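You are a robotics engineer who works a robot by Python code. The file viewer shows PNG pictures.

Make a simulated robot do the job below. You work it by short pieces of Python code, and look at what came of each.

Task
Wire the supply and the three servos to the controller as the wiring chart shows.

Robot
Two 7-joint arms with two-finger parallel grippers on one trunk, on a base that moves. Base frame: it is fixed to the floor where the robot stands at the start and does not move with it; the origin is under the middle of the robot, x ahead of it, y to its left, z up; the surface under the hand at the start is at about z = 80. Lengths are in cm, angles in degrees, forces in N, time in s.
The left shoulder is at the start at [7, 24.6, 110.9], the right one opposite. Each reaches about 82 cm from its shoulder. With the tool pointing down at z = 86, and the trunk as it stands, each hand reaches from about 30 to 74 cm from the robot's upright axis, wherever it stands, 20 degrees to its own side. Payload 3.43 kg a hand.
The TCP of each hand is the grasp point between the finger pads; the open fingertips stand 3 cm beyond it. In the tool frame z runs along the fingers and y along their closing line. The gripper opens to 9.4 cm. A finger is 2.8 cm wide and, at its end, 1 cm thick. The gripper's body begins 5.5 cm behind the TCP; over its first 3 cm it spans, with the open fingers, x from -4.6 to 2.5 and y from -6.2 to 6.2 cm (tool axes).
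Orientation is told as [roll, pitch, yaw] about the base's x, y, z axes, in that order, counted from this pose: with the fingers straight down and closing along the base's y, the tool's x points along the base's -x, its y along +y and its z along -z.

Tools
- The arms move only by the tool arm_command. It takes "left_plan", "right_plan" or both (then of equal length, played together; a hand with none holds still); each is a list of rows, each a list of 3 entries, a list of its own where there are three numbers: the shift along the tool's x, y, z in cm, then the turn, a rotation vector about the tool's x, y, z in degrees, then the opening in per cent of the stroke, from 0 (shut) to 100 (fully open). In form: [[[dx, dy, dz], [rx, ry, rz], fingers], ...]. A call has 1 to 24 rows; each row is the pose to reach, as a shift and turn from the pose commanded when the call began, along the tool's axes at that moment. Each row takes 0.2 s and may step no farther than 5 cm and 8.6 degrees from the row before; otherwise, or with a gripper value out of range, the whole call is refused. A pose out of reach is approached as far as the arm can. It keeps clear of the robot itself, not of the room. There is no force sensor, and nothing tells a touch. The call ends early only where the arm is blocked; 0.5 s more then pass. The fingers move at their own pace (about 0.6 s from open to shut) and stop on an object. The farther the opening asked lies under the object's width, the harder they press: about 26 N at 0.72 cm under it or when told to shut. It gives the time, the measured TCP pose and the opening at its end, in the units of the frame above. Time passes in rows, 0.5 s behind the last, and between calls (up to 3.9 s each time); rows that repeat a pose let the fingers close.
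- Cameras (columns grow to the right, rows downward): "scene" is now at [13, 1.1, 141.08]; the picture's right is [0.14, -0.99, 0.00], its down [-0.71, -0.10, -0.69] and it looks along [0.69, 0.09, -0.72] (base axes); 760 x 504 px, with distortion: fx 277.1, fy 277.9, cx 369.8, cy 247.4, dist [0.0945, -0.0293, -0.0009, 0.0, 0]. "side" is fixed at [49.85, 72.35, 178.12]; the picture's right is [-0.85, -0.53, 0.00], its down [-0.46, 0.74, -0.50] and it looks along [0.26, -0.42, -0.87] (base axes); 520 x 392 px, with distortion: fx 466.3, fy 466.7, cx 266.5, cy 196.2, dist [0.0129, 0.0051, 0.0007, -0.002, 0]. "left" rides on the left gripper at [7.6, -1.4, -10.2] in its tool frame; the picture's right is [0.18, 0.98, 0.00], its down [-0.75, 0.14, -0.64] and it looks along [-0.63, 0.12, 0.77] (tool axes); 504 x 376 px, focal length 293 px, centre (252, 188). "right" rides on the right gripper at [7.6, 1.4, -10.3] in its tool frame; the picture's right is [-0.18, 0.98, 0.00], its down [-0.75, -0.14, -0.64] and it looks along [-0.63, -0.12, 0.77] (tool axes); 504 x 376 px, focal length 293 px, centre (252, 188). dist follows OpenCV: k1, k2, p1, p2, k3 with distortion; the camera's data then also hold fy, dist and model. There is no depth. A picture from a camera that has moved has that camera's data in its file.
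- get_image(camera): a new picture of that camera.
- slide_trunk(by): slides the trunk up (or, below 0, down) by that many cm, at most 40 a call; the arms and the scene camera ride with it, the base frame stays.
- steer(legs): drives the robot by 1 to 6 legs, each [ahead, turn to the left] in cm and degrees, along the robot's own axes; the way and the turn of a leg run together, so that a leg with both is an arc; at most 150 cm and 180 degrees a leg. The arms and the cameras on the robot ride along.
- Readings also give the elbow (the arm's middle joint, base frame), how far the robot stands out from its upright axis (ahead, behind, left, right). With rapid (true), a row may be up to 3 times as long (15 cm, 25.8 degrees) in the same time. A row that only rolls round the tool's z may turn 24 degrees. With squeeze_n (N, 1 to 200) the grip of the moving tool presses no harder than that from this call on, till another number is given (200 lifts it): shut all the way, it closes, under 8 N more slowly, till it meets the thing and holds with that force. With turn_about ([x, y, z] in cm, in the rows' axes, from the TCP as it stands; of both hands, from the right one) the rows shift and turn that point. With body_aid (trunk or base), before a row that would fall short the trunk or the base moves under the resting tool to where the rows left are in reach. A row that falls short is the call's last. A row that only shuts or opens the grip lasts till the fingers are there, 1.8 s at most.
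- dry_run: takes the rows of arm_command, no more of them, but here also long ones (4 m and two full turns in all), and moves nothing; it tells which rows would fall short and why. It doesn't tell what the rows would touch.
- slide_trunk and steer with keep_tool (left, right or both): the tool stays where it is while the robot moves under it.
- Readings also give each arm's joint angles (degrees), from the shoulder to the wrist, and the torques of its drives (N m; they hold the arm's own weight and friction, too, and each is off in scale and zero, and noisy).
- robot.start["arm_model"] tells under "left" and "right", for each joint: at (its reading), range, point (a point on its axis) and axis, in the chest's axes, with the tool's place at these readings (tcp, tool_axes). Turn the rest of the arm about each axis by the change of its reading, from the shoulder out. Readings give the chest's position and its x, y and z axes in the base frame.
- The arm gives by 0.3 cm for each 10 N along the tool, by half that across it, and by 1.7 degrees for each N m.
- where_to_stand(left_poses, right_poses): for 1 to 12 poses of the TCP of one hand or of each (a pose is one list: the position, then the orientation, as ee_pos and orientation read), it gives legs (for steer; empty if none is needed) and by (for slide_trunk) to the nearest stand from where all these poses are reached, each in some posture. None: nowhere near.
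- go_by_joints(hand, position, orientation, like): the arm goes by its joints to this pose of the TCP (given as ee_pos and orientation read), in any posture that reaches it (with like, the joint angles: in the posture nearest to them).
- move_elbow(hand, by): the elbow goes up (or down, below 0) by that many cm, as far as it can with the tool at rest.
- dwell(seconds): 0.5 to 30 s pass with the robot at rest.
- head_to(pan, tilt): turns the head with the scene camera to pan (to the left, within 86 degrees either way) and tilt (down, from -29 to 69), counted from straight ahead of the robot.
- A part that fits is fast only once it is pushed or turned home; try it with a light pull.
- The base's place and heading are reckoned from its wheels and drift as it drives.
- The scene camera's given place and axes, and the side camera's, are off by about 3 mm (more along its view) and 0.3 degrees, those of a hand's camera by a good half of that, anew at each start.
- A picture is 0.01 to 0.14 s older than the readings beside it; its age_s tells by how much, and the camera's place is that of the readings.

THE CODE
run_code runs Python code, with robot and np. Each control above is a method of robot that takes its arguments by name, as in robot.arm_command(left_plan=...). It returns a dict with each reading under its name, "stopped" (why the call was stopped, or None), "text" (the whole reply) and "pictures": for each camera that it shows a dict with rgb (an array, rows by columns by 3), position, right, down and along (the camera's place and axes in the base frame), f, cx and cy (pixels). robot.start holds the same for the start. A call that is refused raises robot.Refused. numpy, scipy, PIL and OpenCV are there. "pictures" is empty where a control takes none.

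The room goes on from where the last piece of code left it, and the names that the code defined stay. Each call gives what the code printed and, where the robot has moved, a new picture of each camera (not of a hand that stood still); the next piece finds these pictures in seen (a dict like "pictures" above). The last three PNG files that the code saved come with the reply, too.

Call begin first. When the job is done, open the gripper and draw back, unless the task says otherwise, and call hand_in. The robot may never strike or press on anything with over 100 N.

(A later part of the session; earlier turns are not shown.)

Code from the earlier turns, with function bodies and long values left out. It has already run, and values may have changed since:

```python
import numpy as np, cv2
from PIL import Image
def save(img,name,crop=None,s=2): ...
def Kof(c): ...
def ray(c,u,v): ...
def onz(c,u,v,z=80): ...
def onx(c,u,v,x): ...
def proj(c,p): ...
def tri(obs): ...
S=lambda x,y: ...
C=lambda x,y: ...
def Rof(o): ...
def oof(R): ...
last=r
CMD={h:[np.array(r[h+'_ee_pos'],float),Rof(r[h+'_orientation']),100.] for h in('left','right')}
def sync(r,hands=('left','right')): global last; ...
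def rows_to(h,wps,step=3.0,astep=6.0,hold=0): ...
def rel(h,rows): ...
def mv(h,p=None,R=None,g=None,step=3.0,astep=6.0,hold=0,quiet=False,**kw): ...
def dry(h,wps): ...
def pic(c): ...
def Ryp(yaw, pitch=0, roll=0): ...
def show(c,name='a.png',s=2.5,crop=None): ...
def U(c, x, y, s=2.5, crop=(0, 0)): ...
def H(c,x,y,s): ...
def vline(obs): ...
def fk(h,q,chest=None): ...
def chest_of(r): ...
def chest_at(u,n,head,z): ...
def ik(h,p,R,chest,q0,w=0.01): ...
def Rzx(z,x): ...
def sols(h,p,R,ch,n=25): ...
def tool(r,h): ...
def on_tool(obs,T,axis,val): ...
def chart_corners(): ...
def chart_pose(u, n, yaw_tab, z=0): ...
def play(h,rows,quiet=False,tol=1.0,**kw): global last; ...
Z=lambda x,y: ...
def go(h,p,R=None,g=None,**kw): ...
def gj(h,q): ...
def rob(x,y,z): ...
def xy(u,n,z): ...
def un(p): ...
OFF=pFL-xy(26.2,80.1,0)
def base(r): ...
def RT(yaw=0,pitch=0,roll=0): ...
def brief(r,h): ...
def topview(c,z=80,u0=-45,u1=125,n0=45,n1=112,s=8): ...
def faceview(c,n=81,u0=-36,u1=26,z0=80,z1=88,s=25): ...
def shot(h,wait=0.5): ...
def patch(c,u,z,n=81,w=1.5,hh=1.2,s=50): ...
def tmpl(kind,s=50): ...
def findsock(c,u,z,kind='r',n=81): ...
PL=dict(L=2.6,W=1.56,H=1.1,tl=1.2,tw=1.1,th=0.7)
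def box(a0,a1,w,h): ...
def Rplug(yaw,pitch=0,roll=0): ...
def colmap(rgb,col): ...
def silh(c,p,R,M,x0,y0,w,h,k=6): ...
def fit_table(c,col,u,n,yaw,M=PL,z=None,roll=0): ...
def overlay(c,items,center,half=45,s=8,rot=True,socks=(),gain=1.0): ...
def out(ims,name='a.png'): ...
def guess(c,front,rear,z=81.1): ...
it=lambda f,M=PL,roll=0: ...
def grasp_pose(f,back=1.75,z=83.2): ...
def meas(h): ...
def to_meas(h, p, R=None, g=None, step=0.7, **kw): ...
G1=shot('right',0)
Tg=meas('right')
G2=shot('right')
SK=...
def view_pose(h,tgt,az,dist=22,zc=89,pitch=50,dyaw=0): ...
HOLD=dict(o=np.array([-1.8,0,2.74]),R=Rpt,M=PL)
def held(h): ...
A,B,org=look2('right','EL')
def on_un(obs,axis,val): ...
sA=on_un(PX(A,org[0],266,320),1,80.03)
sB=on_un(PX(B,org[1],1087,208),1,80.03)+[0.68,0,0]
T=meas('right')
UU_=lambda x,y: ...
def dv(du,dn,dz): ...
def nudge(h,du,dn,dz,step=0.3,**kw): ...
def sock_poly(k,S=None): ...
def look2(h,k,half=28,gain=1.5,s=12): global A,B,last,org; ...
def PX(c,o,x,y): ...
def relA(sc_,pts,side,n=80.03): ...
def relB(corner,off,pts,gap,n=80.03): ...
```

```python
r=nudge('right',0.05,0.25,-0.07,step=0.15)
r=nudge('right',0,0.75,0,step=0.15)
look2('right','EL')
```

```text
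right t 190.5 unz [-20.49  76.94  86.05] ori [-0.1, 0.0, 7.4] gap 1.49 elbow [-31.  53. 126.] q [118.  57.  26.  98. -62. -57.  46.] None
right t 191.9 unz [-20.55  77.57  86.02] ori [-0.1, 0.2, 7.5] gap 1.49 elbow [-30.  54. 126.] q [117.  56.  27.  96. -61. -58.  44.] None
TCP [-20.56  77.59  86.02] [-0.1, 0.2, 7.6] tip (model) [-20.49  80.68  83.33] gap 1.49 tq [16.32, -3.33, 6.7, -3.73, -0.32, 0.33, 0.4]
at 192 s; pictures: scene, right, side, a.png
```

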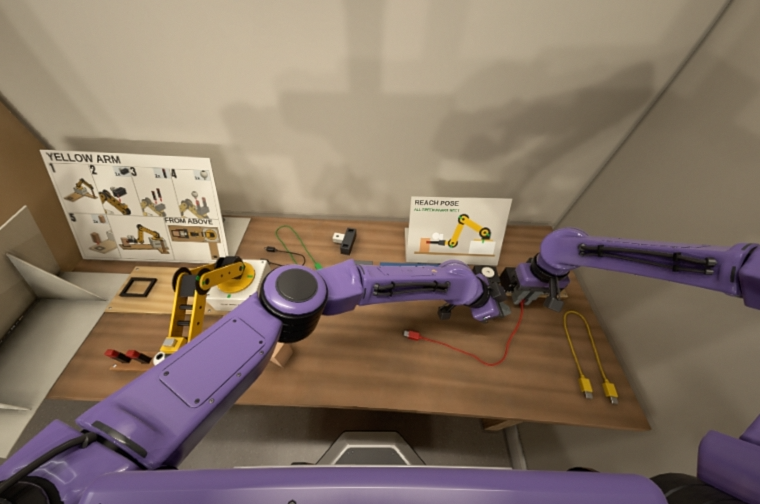

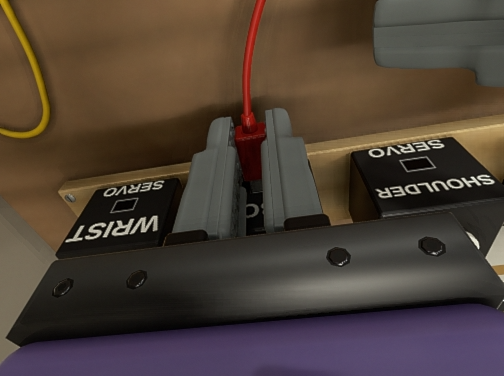

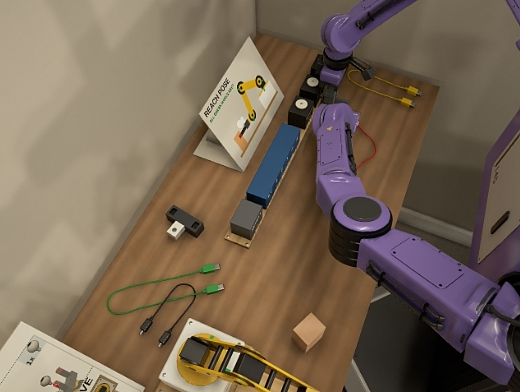

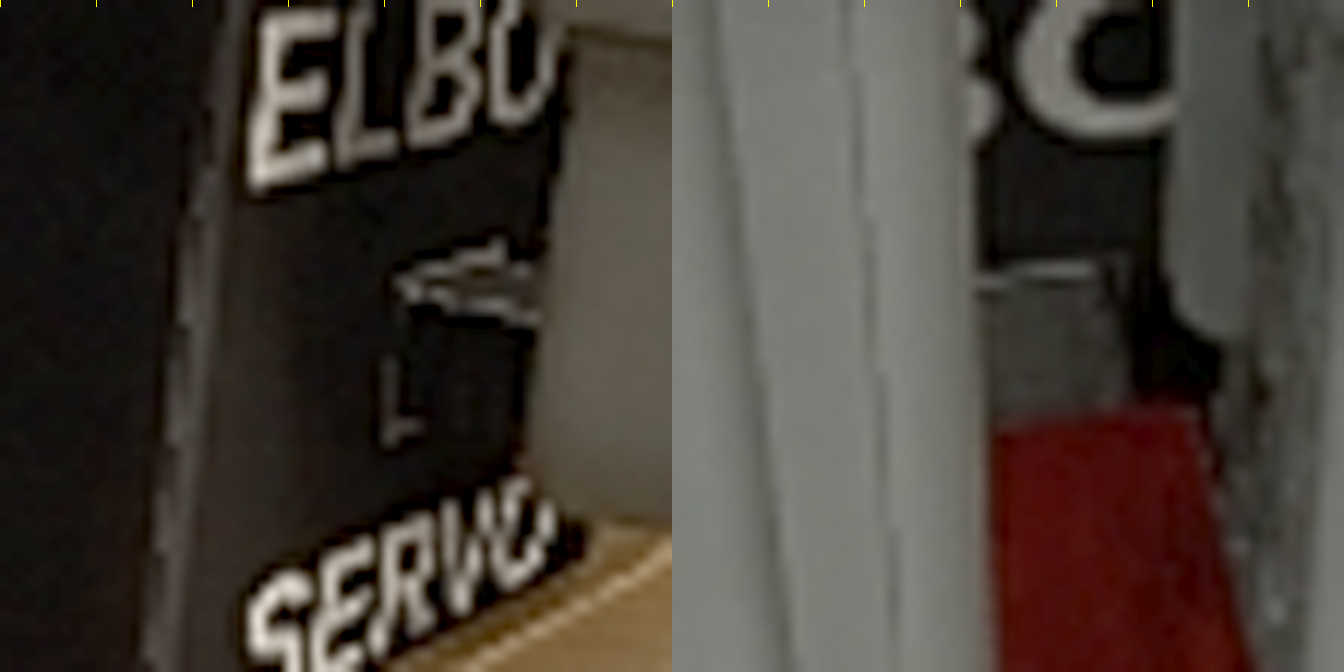

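```python
def gam(im,g=1.5): return (255*(im/255.)**(1/g)).astype(np.uint8)
def own(c,s=7): return gam(cv2.resize(cv2.rotate(c['rgb'][100:210,210:300],cv2.ROTATE_180),None,fx=s,fy=s,interpolation=cv2.INTER_CUBIC))
out([own(G2),own(B)])
```

```text
at 192 s; pictures: a.png
```

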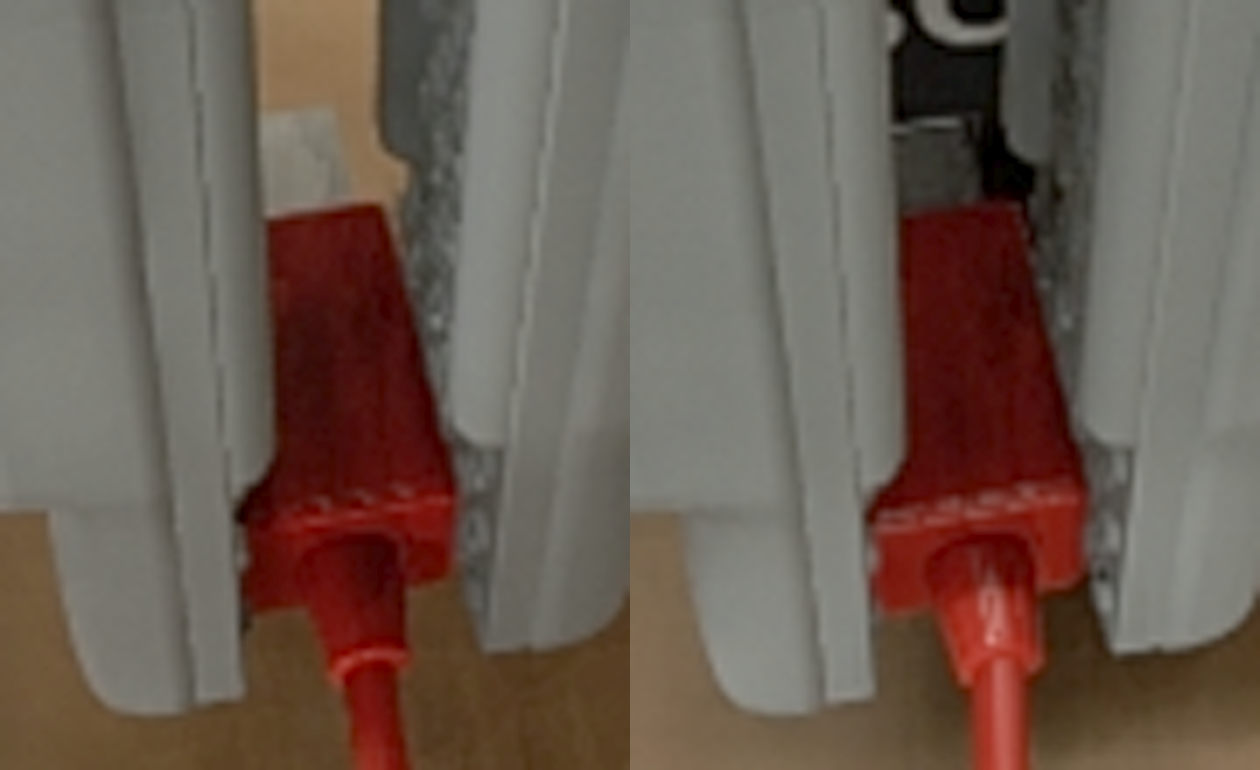

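```python
def push(h,steps):
    for d in steps:
        r=nudge(h,0,d,0,step=0.15,quiet=True)
        print('cmd',un(CMD[h][0]),'meas',un(r[h+'_ee_pos']),r[h+'_orientation'],'tq',r[h+'_joint torques'],r[h+'_finger_gap'])
push('right',[0.4,0.4])
look2('right','EL')
```

```text
cmd [-20.57  77.97  86.08] meas [-20.65  77.85  85.95] [-0.1, 0.3, 7.5] tq [15.93, -4.66, 7.07, -4.32, -0.32, 0.57, 0.31] 1.49
cmd [-20.57  78.37  86.08] meas [-20.44  77.94  85.9 ] [-0.1, 0.5, 7.7] tq [17.27, -3.96, 8.74, -5.2, -0.68, 1.26, 0.21] 1.49
TCP [-20.44  77.95  85.9 ] [-0.2, 0.4, 7.7] tip (model) [-20.38  81.03  83.2 ] gap 1.49 tq [18.0, -4.16, 7.97, -5.08, -0.75, 1.19, 0.27]
at 195 s; pictures: scene, right, side, a.png
```

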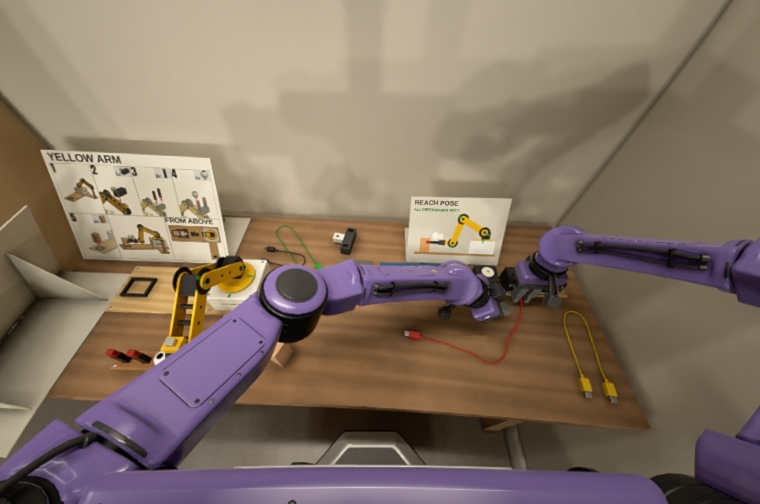

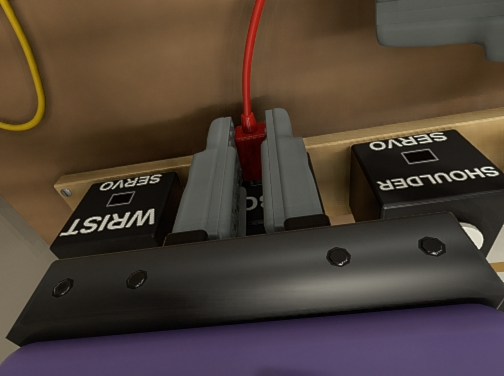

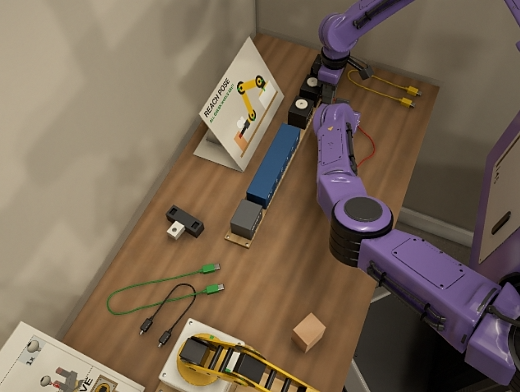

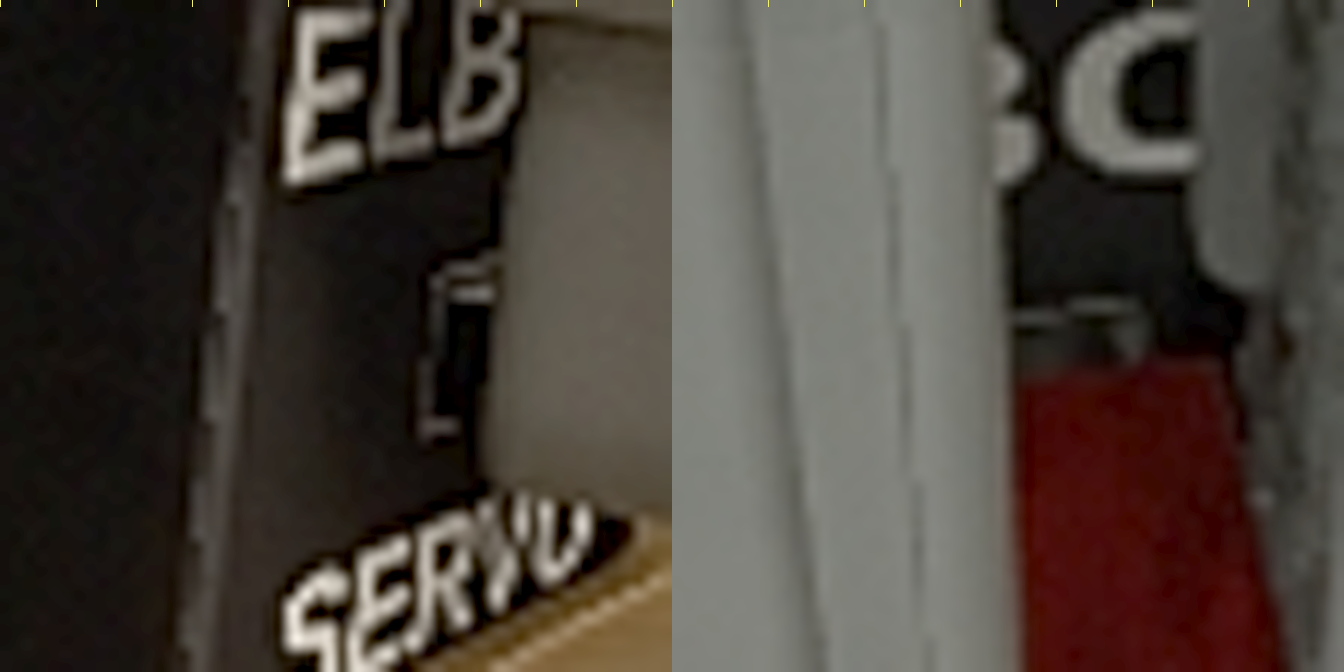

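```python
push('right',[0.3,0.3])
look2('right','EL')
```

```text
cmd [-20.57  78.67  86.08] meas [-20.59  78.35  86.  ] [-0.1, 0.5, 7.6] tq [17.46, -4.44, 8.41, -6.14, -0.88, 1.05, 0.29] 1.49
cmd [-20.57  78.97  86.08] meas [-20.64  78.58  85.79] [-0.1, 0.5, 7.6] tq [18.33, -4.98, 8.67, -5.81, -0.94, 1.48, 0.23] 1.49
TCP [-20.64  78.58  85.79] [-0.1, 0.6, 7.5] tip (model) [-20.58  81.65  83.08] gap 1.49 tq [17.87, -4.92, 8.6, -5.95, -0.94, 1.39, 0.23]
at 197 s; pictures: scene, right, side, a.png
```

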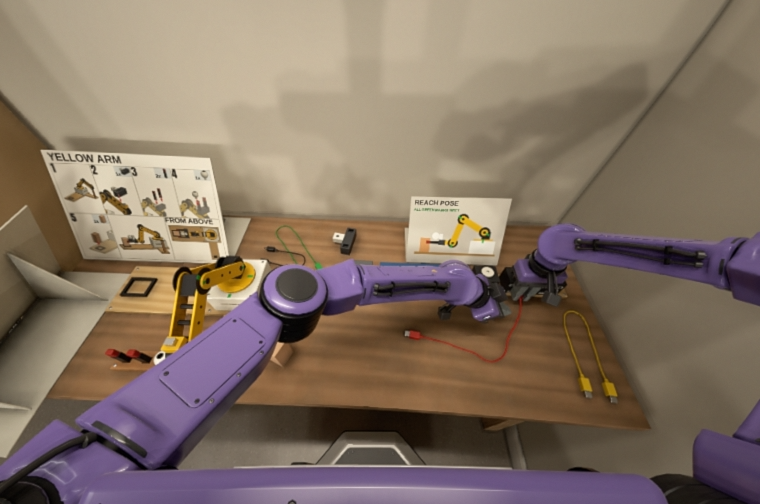

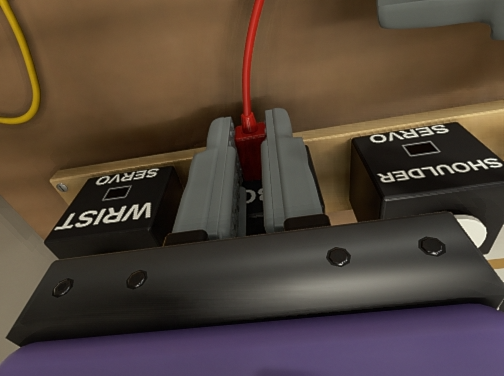

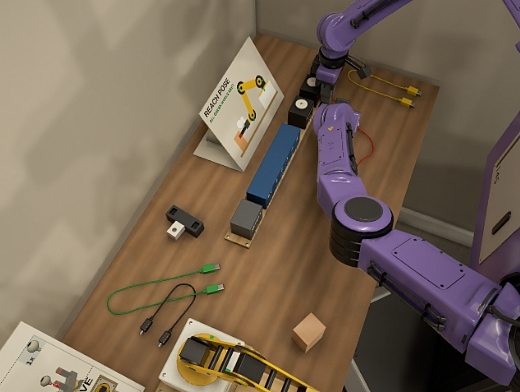

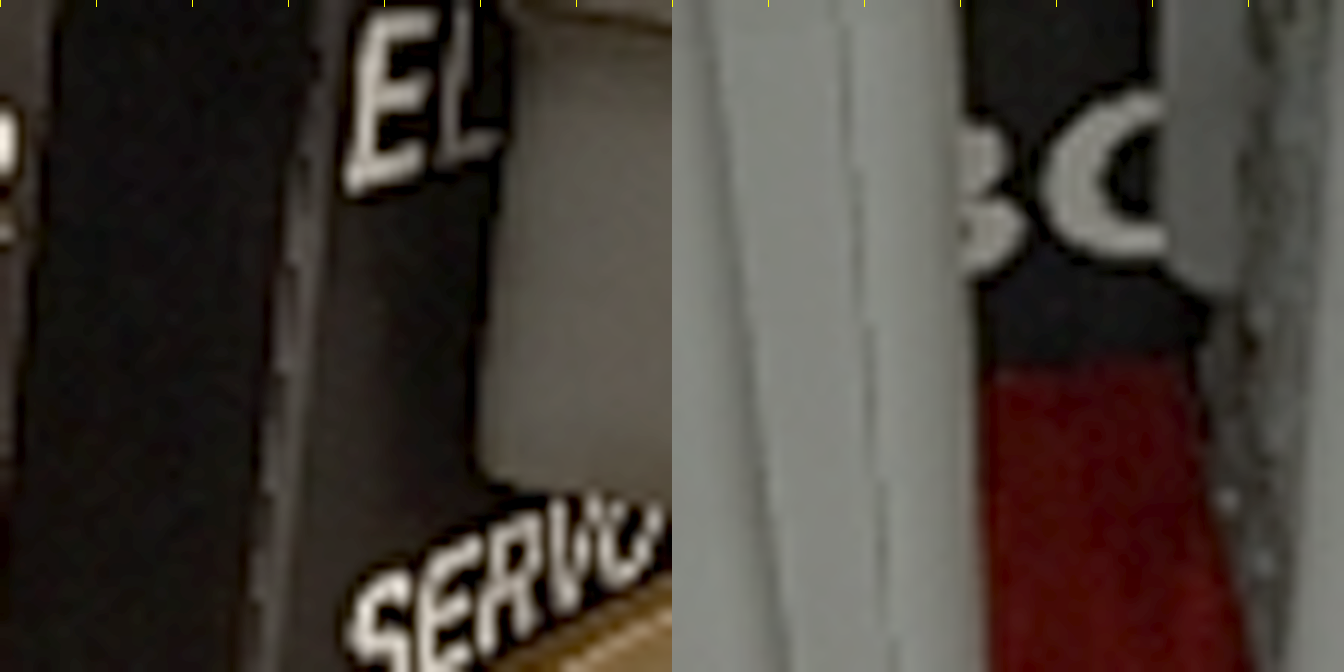

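```python
B0=B
push('right',[0.3])
B1=shot('right')
push('right',[-0.65])
B2=shot('right')
out([own(b,5) for b in(B0,B1,B2)])
def sockz(c,ref):
    return None
for b in(B0,B1,B2):
    uv,mx,uz=findsock(b,-12.15,83.6,'r',80.0);print(uv,mx)
```

```text
cmd [-20.57  79.27  86.08] meas [-20.64  78.6   85.8 ] [-0.2, 0.9, 7.5] tq [20.24, -5.46, 10.65, -7.29, -1.23, 2.46, 0.27] 1.49
cmd [-20.57  78.62  86.08] meas [-20.64  78.58  85.78] [-0.1, 0.4, 7.5] tq [17.5, -4.09, 8.13, -4.94, -0.43, 0.83, 0.17] 1.49
[420.24 148.09] 0.7946892976760864
[420.15 147.79] 0.7557069659233093
[420.07 147.78] 0.7184359431266785
at 200 s; pictures: scene, side, a.png
```

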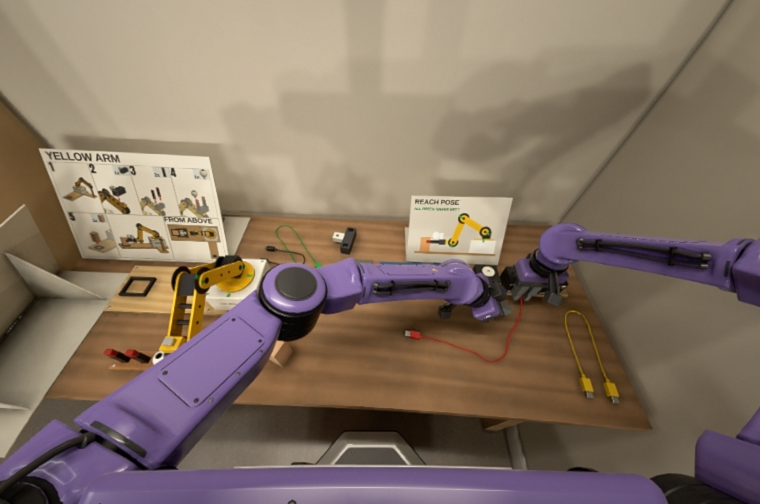

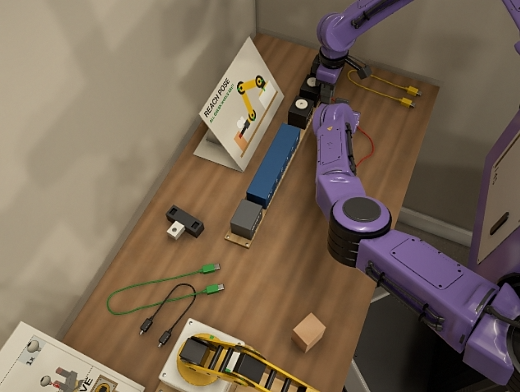

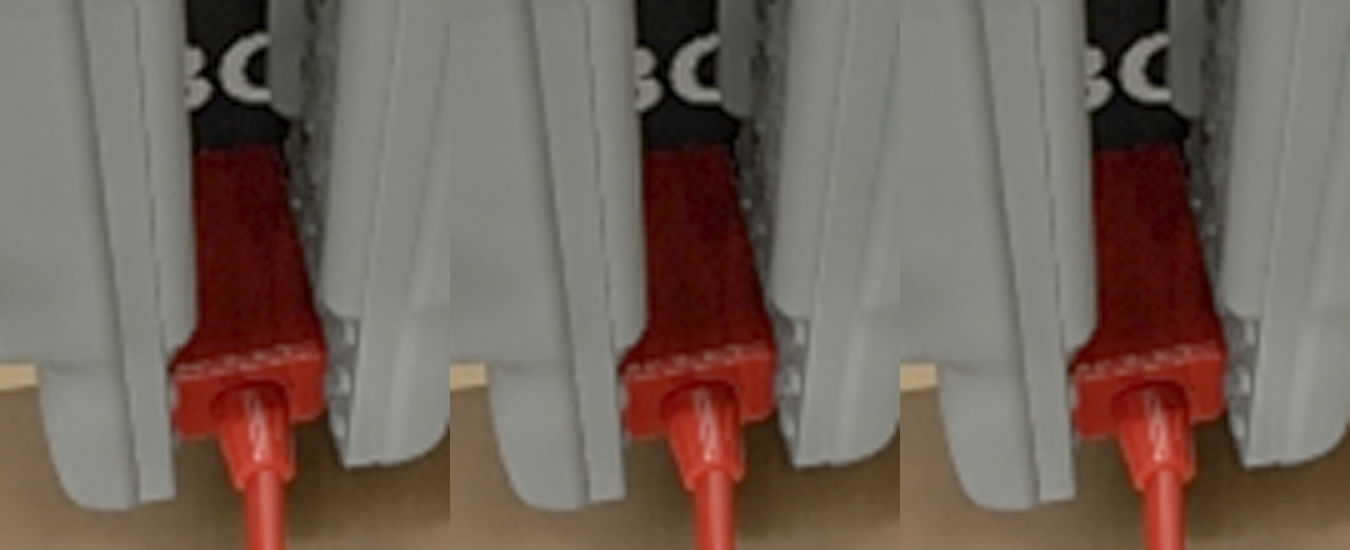

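```python
push('right',[-0.45])
B3=shot('right');print(findsock(B3,-12.15,83.6,'r',80.0)[:2])
push('right',[0.95,-0.7])
r=mv('right',None,None,27,hold=3)
r=nudge('right',0,-0.3,0)
r=nudge('right',0,-1.0,6,step=1.0)
A=shot('left');B=shot('right',0)
out([overlay(A,[],xy(-20.4,79,83.4),40,8,gain=1.4),overlay(B,[],xy(-20.4,79,83.4),40,8,gain=1.4)])
```

```text
cmd [-20.57  78.17  86.08] meas [-20.64  78.55  85.76] [-0.1, -0.1, 7.4] tq [14.25, -2.83, 3.7, -1.11, 0.27, -0.57, 0.31] 1.49
(array([420.15, 148.05]), 0.8415499329566956)
cmd [-20.57  79.12  86.08] meas [-20.64  78.59  85.79] [0.0, 0.6, 7.3] tq [18.61, -4.7, 9.82, -5.72, -0.86, 1.69, 0.21] 1.49
cmd [-20.57  78.42  86.08] meas [-20.63  78.56  85.77] [-0.2, 0.1, 7.5] tq [15.14, -3.19, 5.56, -1.95, 0.14, 0.04, 0.34] 1.49
right t 205.4 unz [-20.48  78.4   86.06] ori [0.3, 0.1, 7.5] gap 2.49 elbow [-30.  54. 126.] q [116.  55.  28.  94. -59. -58.  43.] None
right t 206.1 unz [-20.51  78.15  85.96] ori [0.3, 0.1, 7.5] gap 2.49 elbow [-30.  54. 126.] q [116.  56.  27.  95. -59. -58.  43.] None
right t 208.0 unz [-20.62  77.15  91.83] ori [0.3, 0.0, 7.5] gap 2.49 elbow [-32.  51. 128.] q [129.  61.  24. 102. -57. -68.  47.] None
at 208 s; pictures: scene, right, side, a.png
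```

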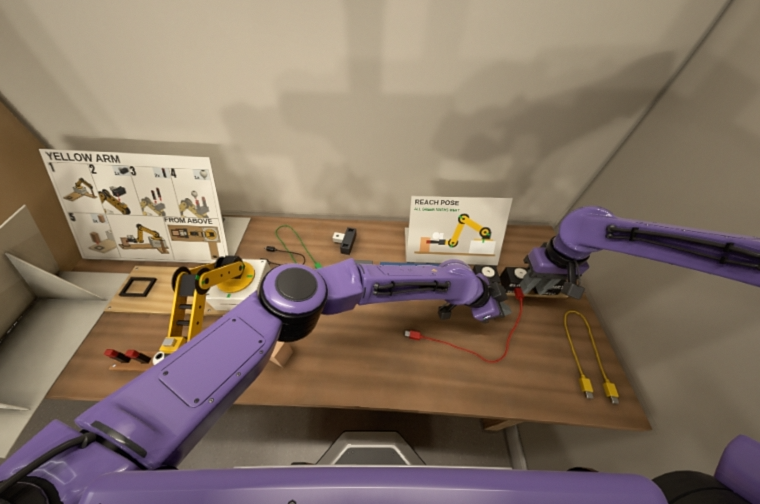

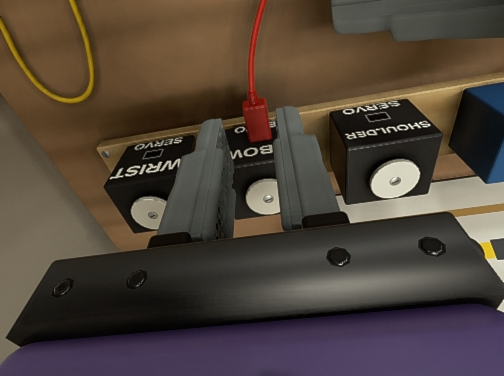

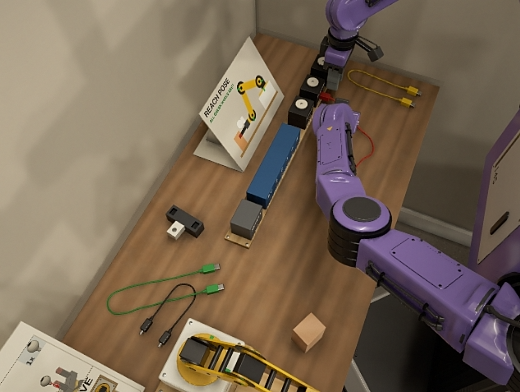

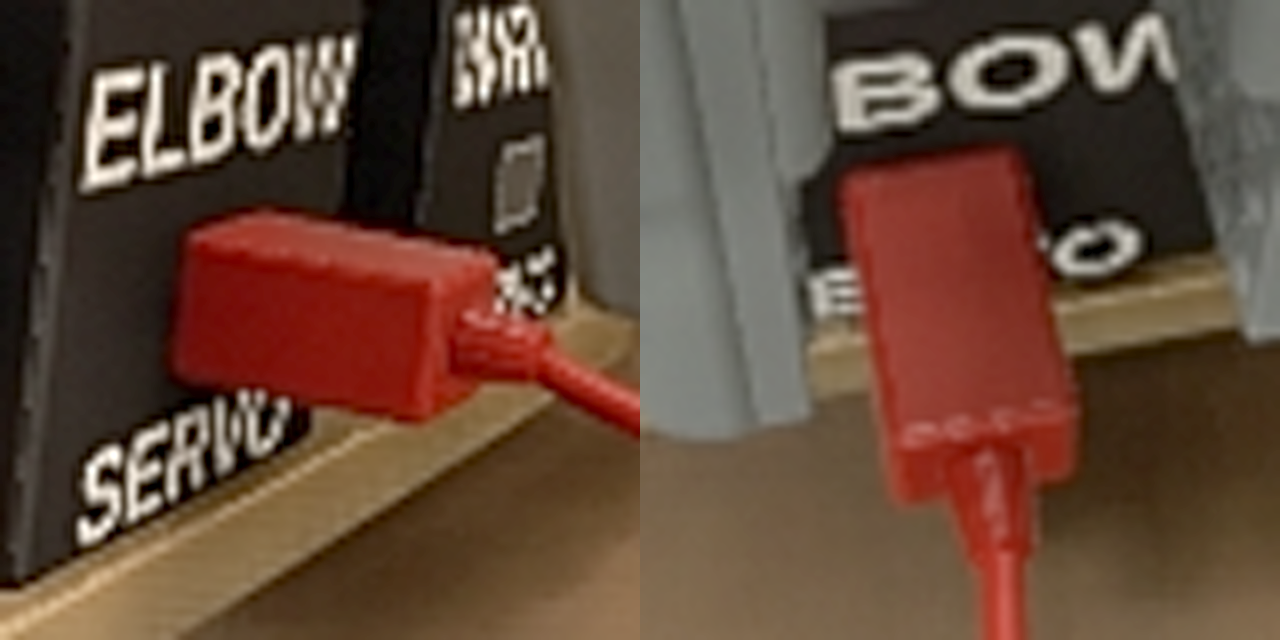

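```python
sN=seen['scene']
g=guess(sN,(sN,409,333),(sN,419,336),80.6);print(g)
r=go('left',xy(-5,70,96),RT(-65,46))
r=go('left',xy(32,74,108),RT(-20,10))
r=go('right',xy(-15,72,95),RT(15,0),40)
r=go('right',xy(g[0]-2,g[1]-0.3,90),RT(g[2],0),40)
X1=shot('right');show(X1)
```

```text
(np.float64(8.090611243439975), np.float64(67.74891917725304), np.float64(75.72646024413274))
left t 210.0 unz [-5.03 70.13 96.11] ori [-0.1, -46.3, -57.5] gap 0.0 elbow [ 37.  62. 125.] q [  99.   -5.   63.   94. -120.  -31.   70.] None
left t 213.4 unz [ 32.11  73.95 108.05] ori [-0.2, -10.3, -12.5] gap 0.0 elbow [ 58.  51. 137.] q [137.  39.  49. 116. -47. -72.  59.] None
right t 214.5 unz [-14.94  71.94  94.89] ori [-0.2, 0.0, 22.7] gap 3.77 elbow [-33.  48. 129.] q [140.  64.  21. 119. -62. -73.  48.] None
right t 217.3 unz [ 6.29 67.38 89.76] ori [0.1, 0.2, 83.0] gap 3.77 elbow [-20.  61. 129.] q [113.  31.  45. 120. -70. -62.  24.] None
at 218 s; pictures: scene, right, left, side, a.png
```

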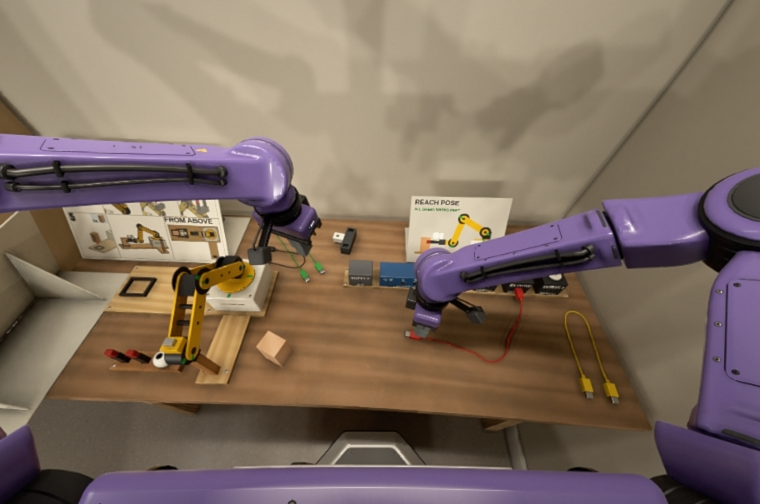

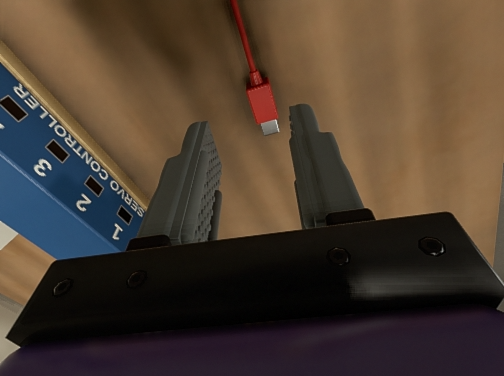

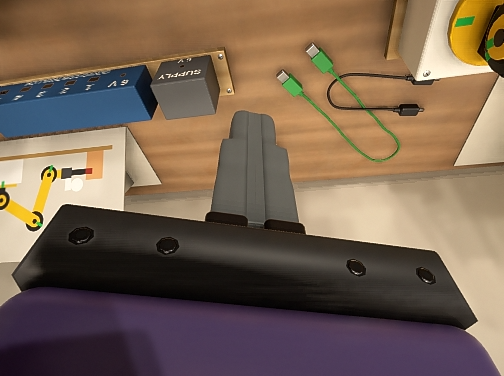

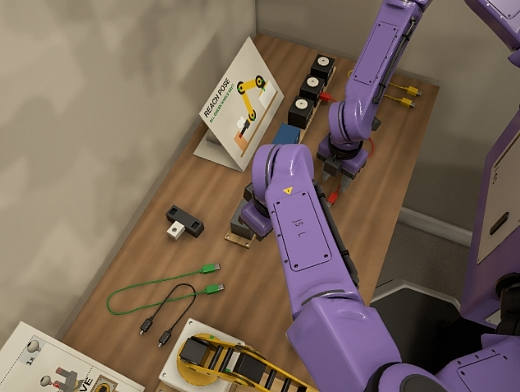

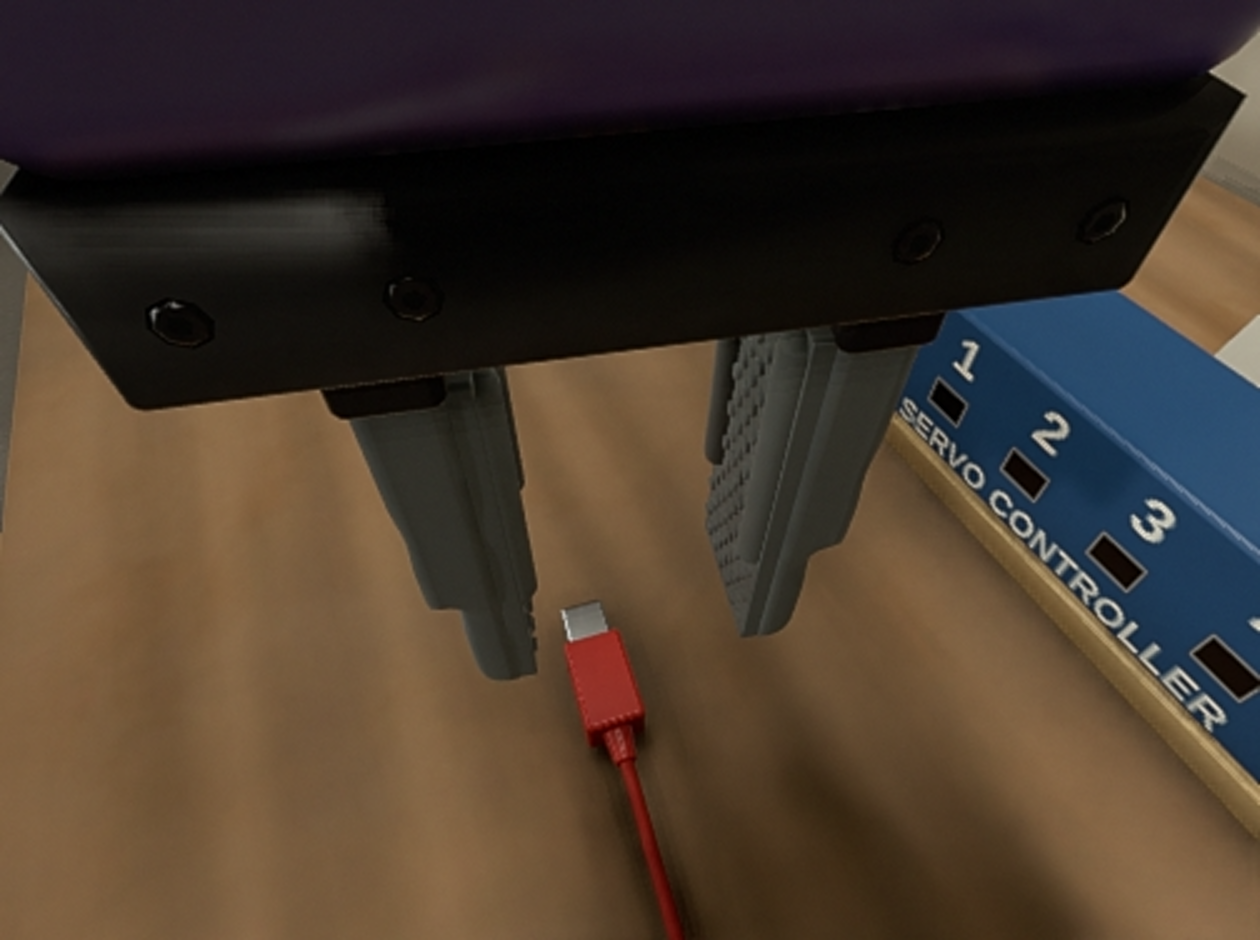

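```python
g=guess(X1,U(X1,593,636),U(X1,615,718),81.15);fa,e=fit_table(X1,'red',*g);print(g,fa,e)
def pick(h,f,back=1.8,z=83.25,gopen=31,lift=3.5):
    global G1,G2,Tg
    p,R=grasp_pose(f,back,z)
    r=go(h,p+[0,0,2.5],R,gopen,step=1.5,hold=1)
    r=to_meas(h,p+[0,0,0.7],R,gopen)
    r=to_meas(h,p,None,gopen,step=0.4)
    r=mv(h,None,None,0,hold=3)
    Tg=meas(h)
    r=mv(h,CMD[h][0]+[0,0,lift],step=1.0)
    G2=shot(h)
    HOLD['o']=Tg[1].T@(xy(*f[:3])-Tg[0]);print('plug in tool',HOLD['o']);HOLD['o'][1]=0.06 if h=='right' else 0
Gref=G2
pick('right',fa)
out([own(Gref),own(G2)])
```

```text
(np.float64(8.35489110181482), np.float64(67.26188667282084), np.float64(80.40376118194042)) [ 8.32 67.21 80.58 81.52] 145.53892877870774
right t 218.9 unz [ 6.55 66.86 85.59] ori [0.1, 0.3, 88.8] gap 2.89 elbow [-19.  63. 126.] q [107.  28.  44. 117. -78. -58.  21.] None
right t 219.9 unz [ 6.66 67.21 84.12] ori [-0.1, -0.2, 89.2] gap 2.89 elbow [-18.  63. 125.] q [105.  27.  43. 116. -80. -56.  21.] None
right t 220.8 unz [ 6.38 66.82 83.15] ori [-0.1, -0.3, 89.2] gap 2.89 elbow [-18.  63. 124.] q [103.  27.  43. 115. -82. -56.  21.] None
right t 221.9 unz [ 6.39 66.83 83.15] ori [-0.1, -0.3, 89.2] gap 1.5 elbow [-18.  63. 124.] q [103.  27.  43. 115. -82. -56.  21.] None
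right t 223.2 unz [ 6.55 66.63 86.59] ori [-0.1, -0.4, 89.1] gap 1.5 elbow [-19.  62. 127.] q [109.  29.  44. 119. -77. -58.  21.] None
plug in tool [-1.95 -0.1   2.59]
at 224 s; pictures: scene, right, side, a.png
```

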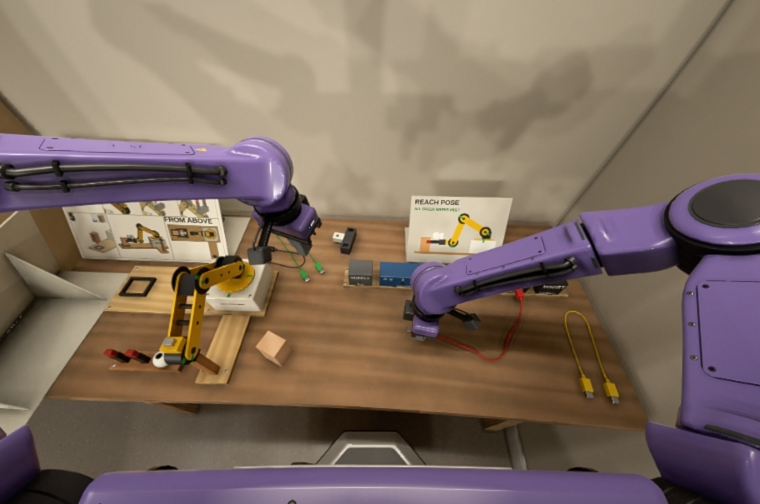

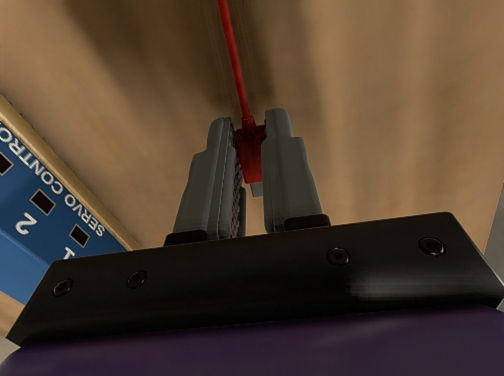

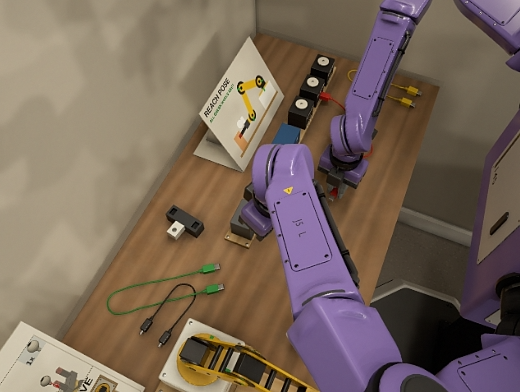

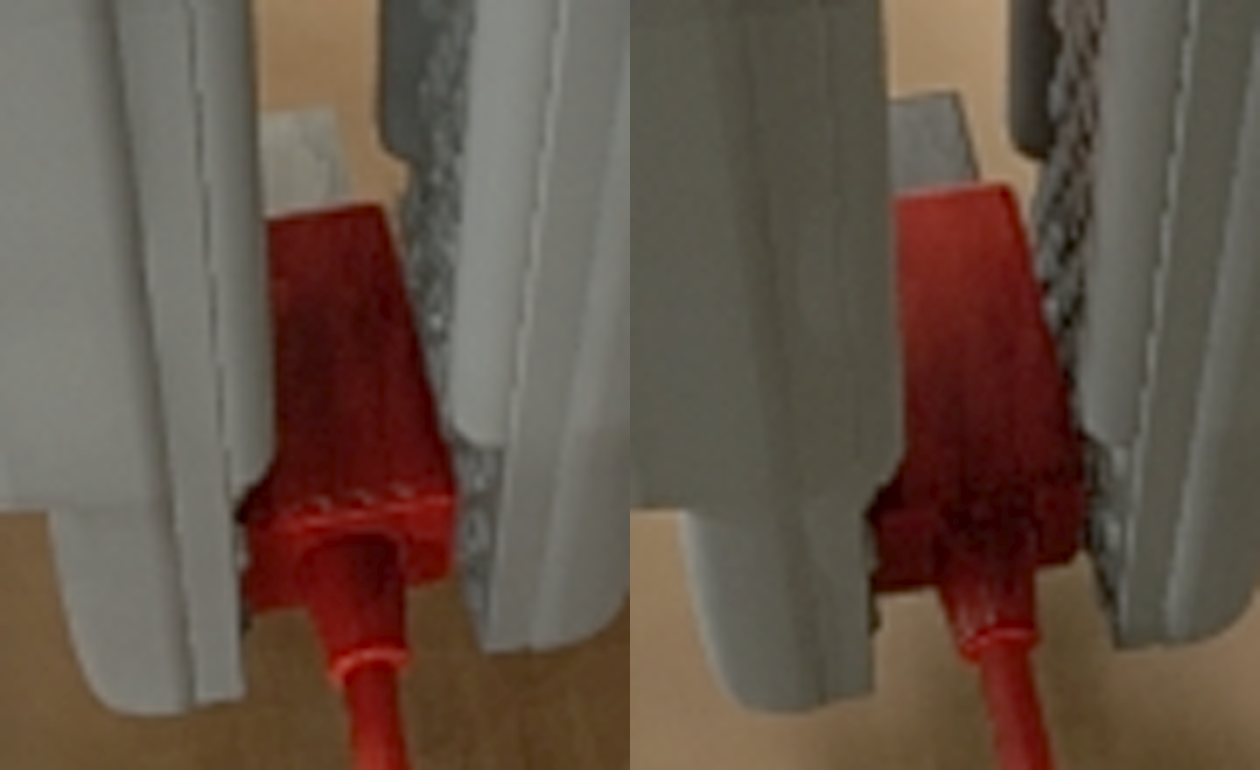

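```python
r=go('right',xy(0,72,86.5),RT(20,0),step=1.5)
r=go('right',xy(-3.3,75.5,85.9),RT(0,0),step=1.5)
def viewer(h,k,az,dist=22,zc=88.5,pitch=46,dyaw=19,via=True):
    p,R=view_pose(h,[SK[k][0],79],az,dist,zc,pitch,np.sign(az)*dyaw)
    if via: go(h,p+dv(-np.sign(az)*4,-2,7),R,0)
    go(h,p,R,0,step=1.5,astep=4)
viewer('left','5',-68)
r=to_meas('right',xy(-3.3,76.5,85.85),RT(0,0),step=0.3)
look2('right','5')
```

```text
right t 226.4 unz [-0.02 71.89 86.41] ori [0.0, -0.2, 27.2] gap 1.5 elbow [-22.  61. 128.] q [112.  35.  37. 112. -71. -55.  64.] None
right t 227.8 unz [-3.38 75.41 85.9 ] ori [0.0, 0.0, 7.6] gap 1.5 elbow [-23.  60. 128.] q [112.  36.  35. 105. -66. -54.  73.] None
left t 231.1 unz [ 8.52 70.76 93.99] ori [0.0, -46.3, -79.6] gap 0.0 elbow [ 53.  61. 119.] q [ 89.  25.  70. 104. -74. -29. -13.] None
left t 232.7 unz [ 4.78 72.92 86.82] ori [-0.1, -46.3, -79.3] gap 0.0 elbow [ 47.  61. 114.] q [ 78.  15.  70.  88. -72. -27. -23.] None
right t 233.9 unz [-3.26 76.57 85.82] ori [0.0, 0.0, 7.0] gap 1.49 elbow [-22.  61. 127.] q [111.  36.  36. 103. -64. -54.  71.] None
TCP [-3.27 76.56 85.82] [0.0, -0.1, 7.0] tip (model) [-3.23 79.71 83.24] gap 1.49 tq [15.95, -0.21, 5.39, -1.98, -0.03, 0.04, 0.36]
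at 234 s; pictures: scene, right, left, side, a.png
```

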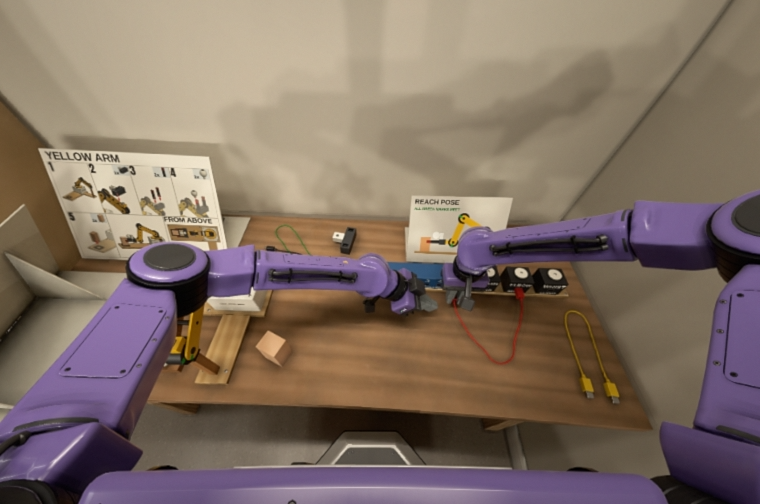

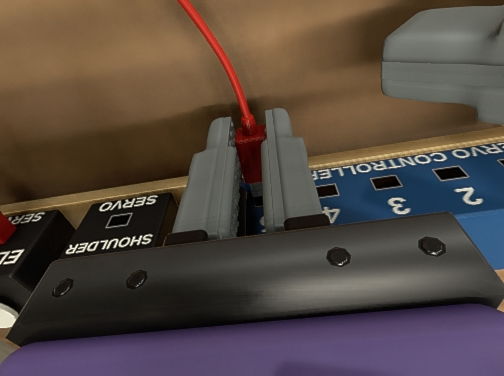

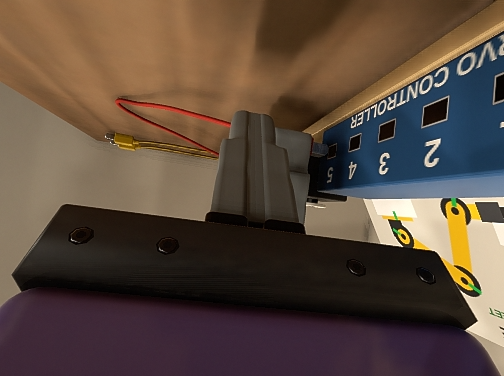

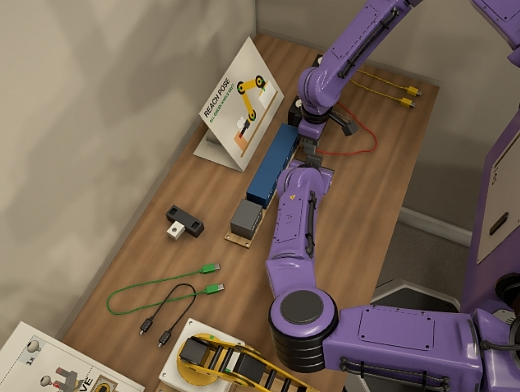

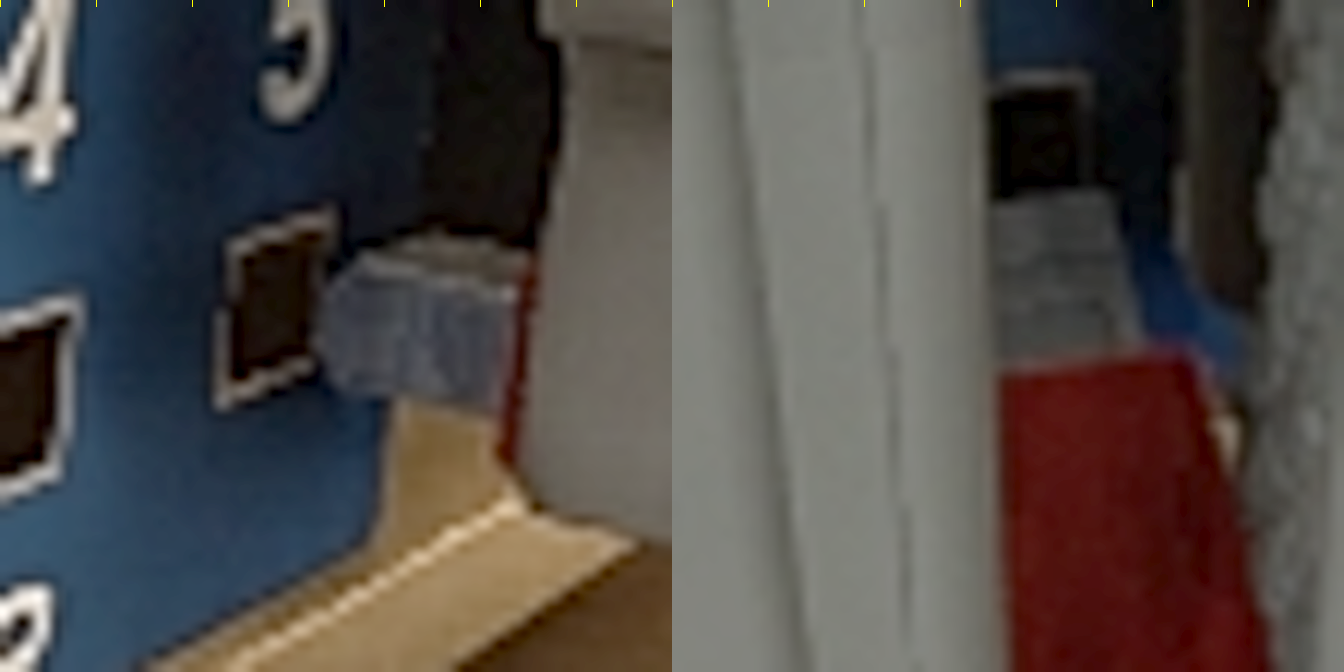

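```python
relA((277,309),[(325,275),(322,385),(510,297),(500,416)],0.59)
relB((1087,74),(-0.68,0.49),[((1112,188),0),((1187,346),1.2)],0.55)
```

```text
A (325, 275) [ 0.59 -0.55  0.41]
A (322, 385) [ 0.59 -0.61 -0.26]
A (510, 297) [ 0.59 -1.73  0.48]
A (500, 416) [ 0.59 -1.76 -0.25]
socket by B [-3.11 80.03 83.73]
B (1112, 188) [-0.69 -0.55  0.3 ]
B (1187, 346) [-0.79 -1.75  0.59]
at 234 s; pictures: none, as the robot has not moved
```

```python
r=nudge('right',0.09,0.3,-0.13,step=0.15)
push('right',[0.65])
look2('right','5')
```

```text
right t 235.3 unz [-3.17 76.8  85.66] ori [0.0, -0.1, 7.0] gap 1.49 elbow [-22.  60. 127.] q [111.  35.  36. 102. -63. -54.  71.] None
cmd [-3.14 77.56 85.73] meas [-3.14 77.46 85.66] [0.0, 0.1, 6.9] tq [16.89, -1.29, 6.42, -3.54, -0.16, 0.26, 0.27] 1.49
TCP [-3.14 77.48 85.66] [0.0, 0.0, 6.9] tip (model) [-3.11 80.63 83.07] gap 1.49 tq [17.16, -0.89, 6.2, -2.82, -0.18, 0.43, 0.24]
at 237 s; pictures: scene, right, side, a.png
```

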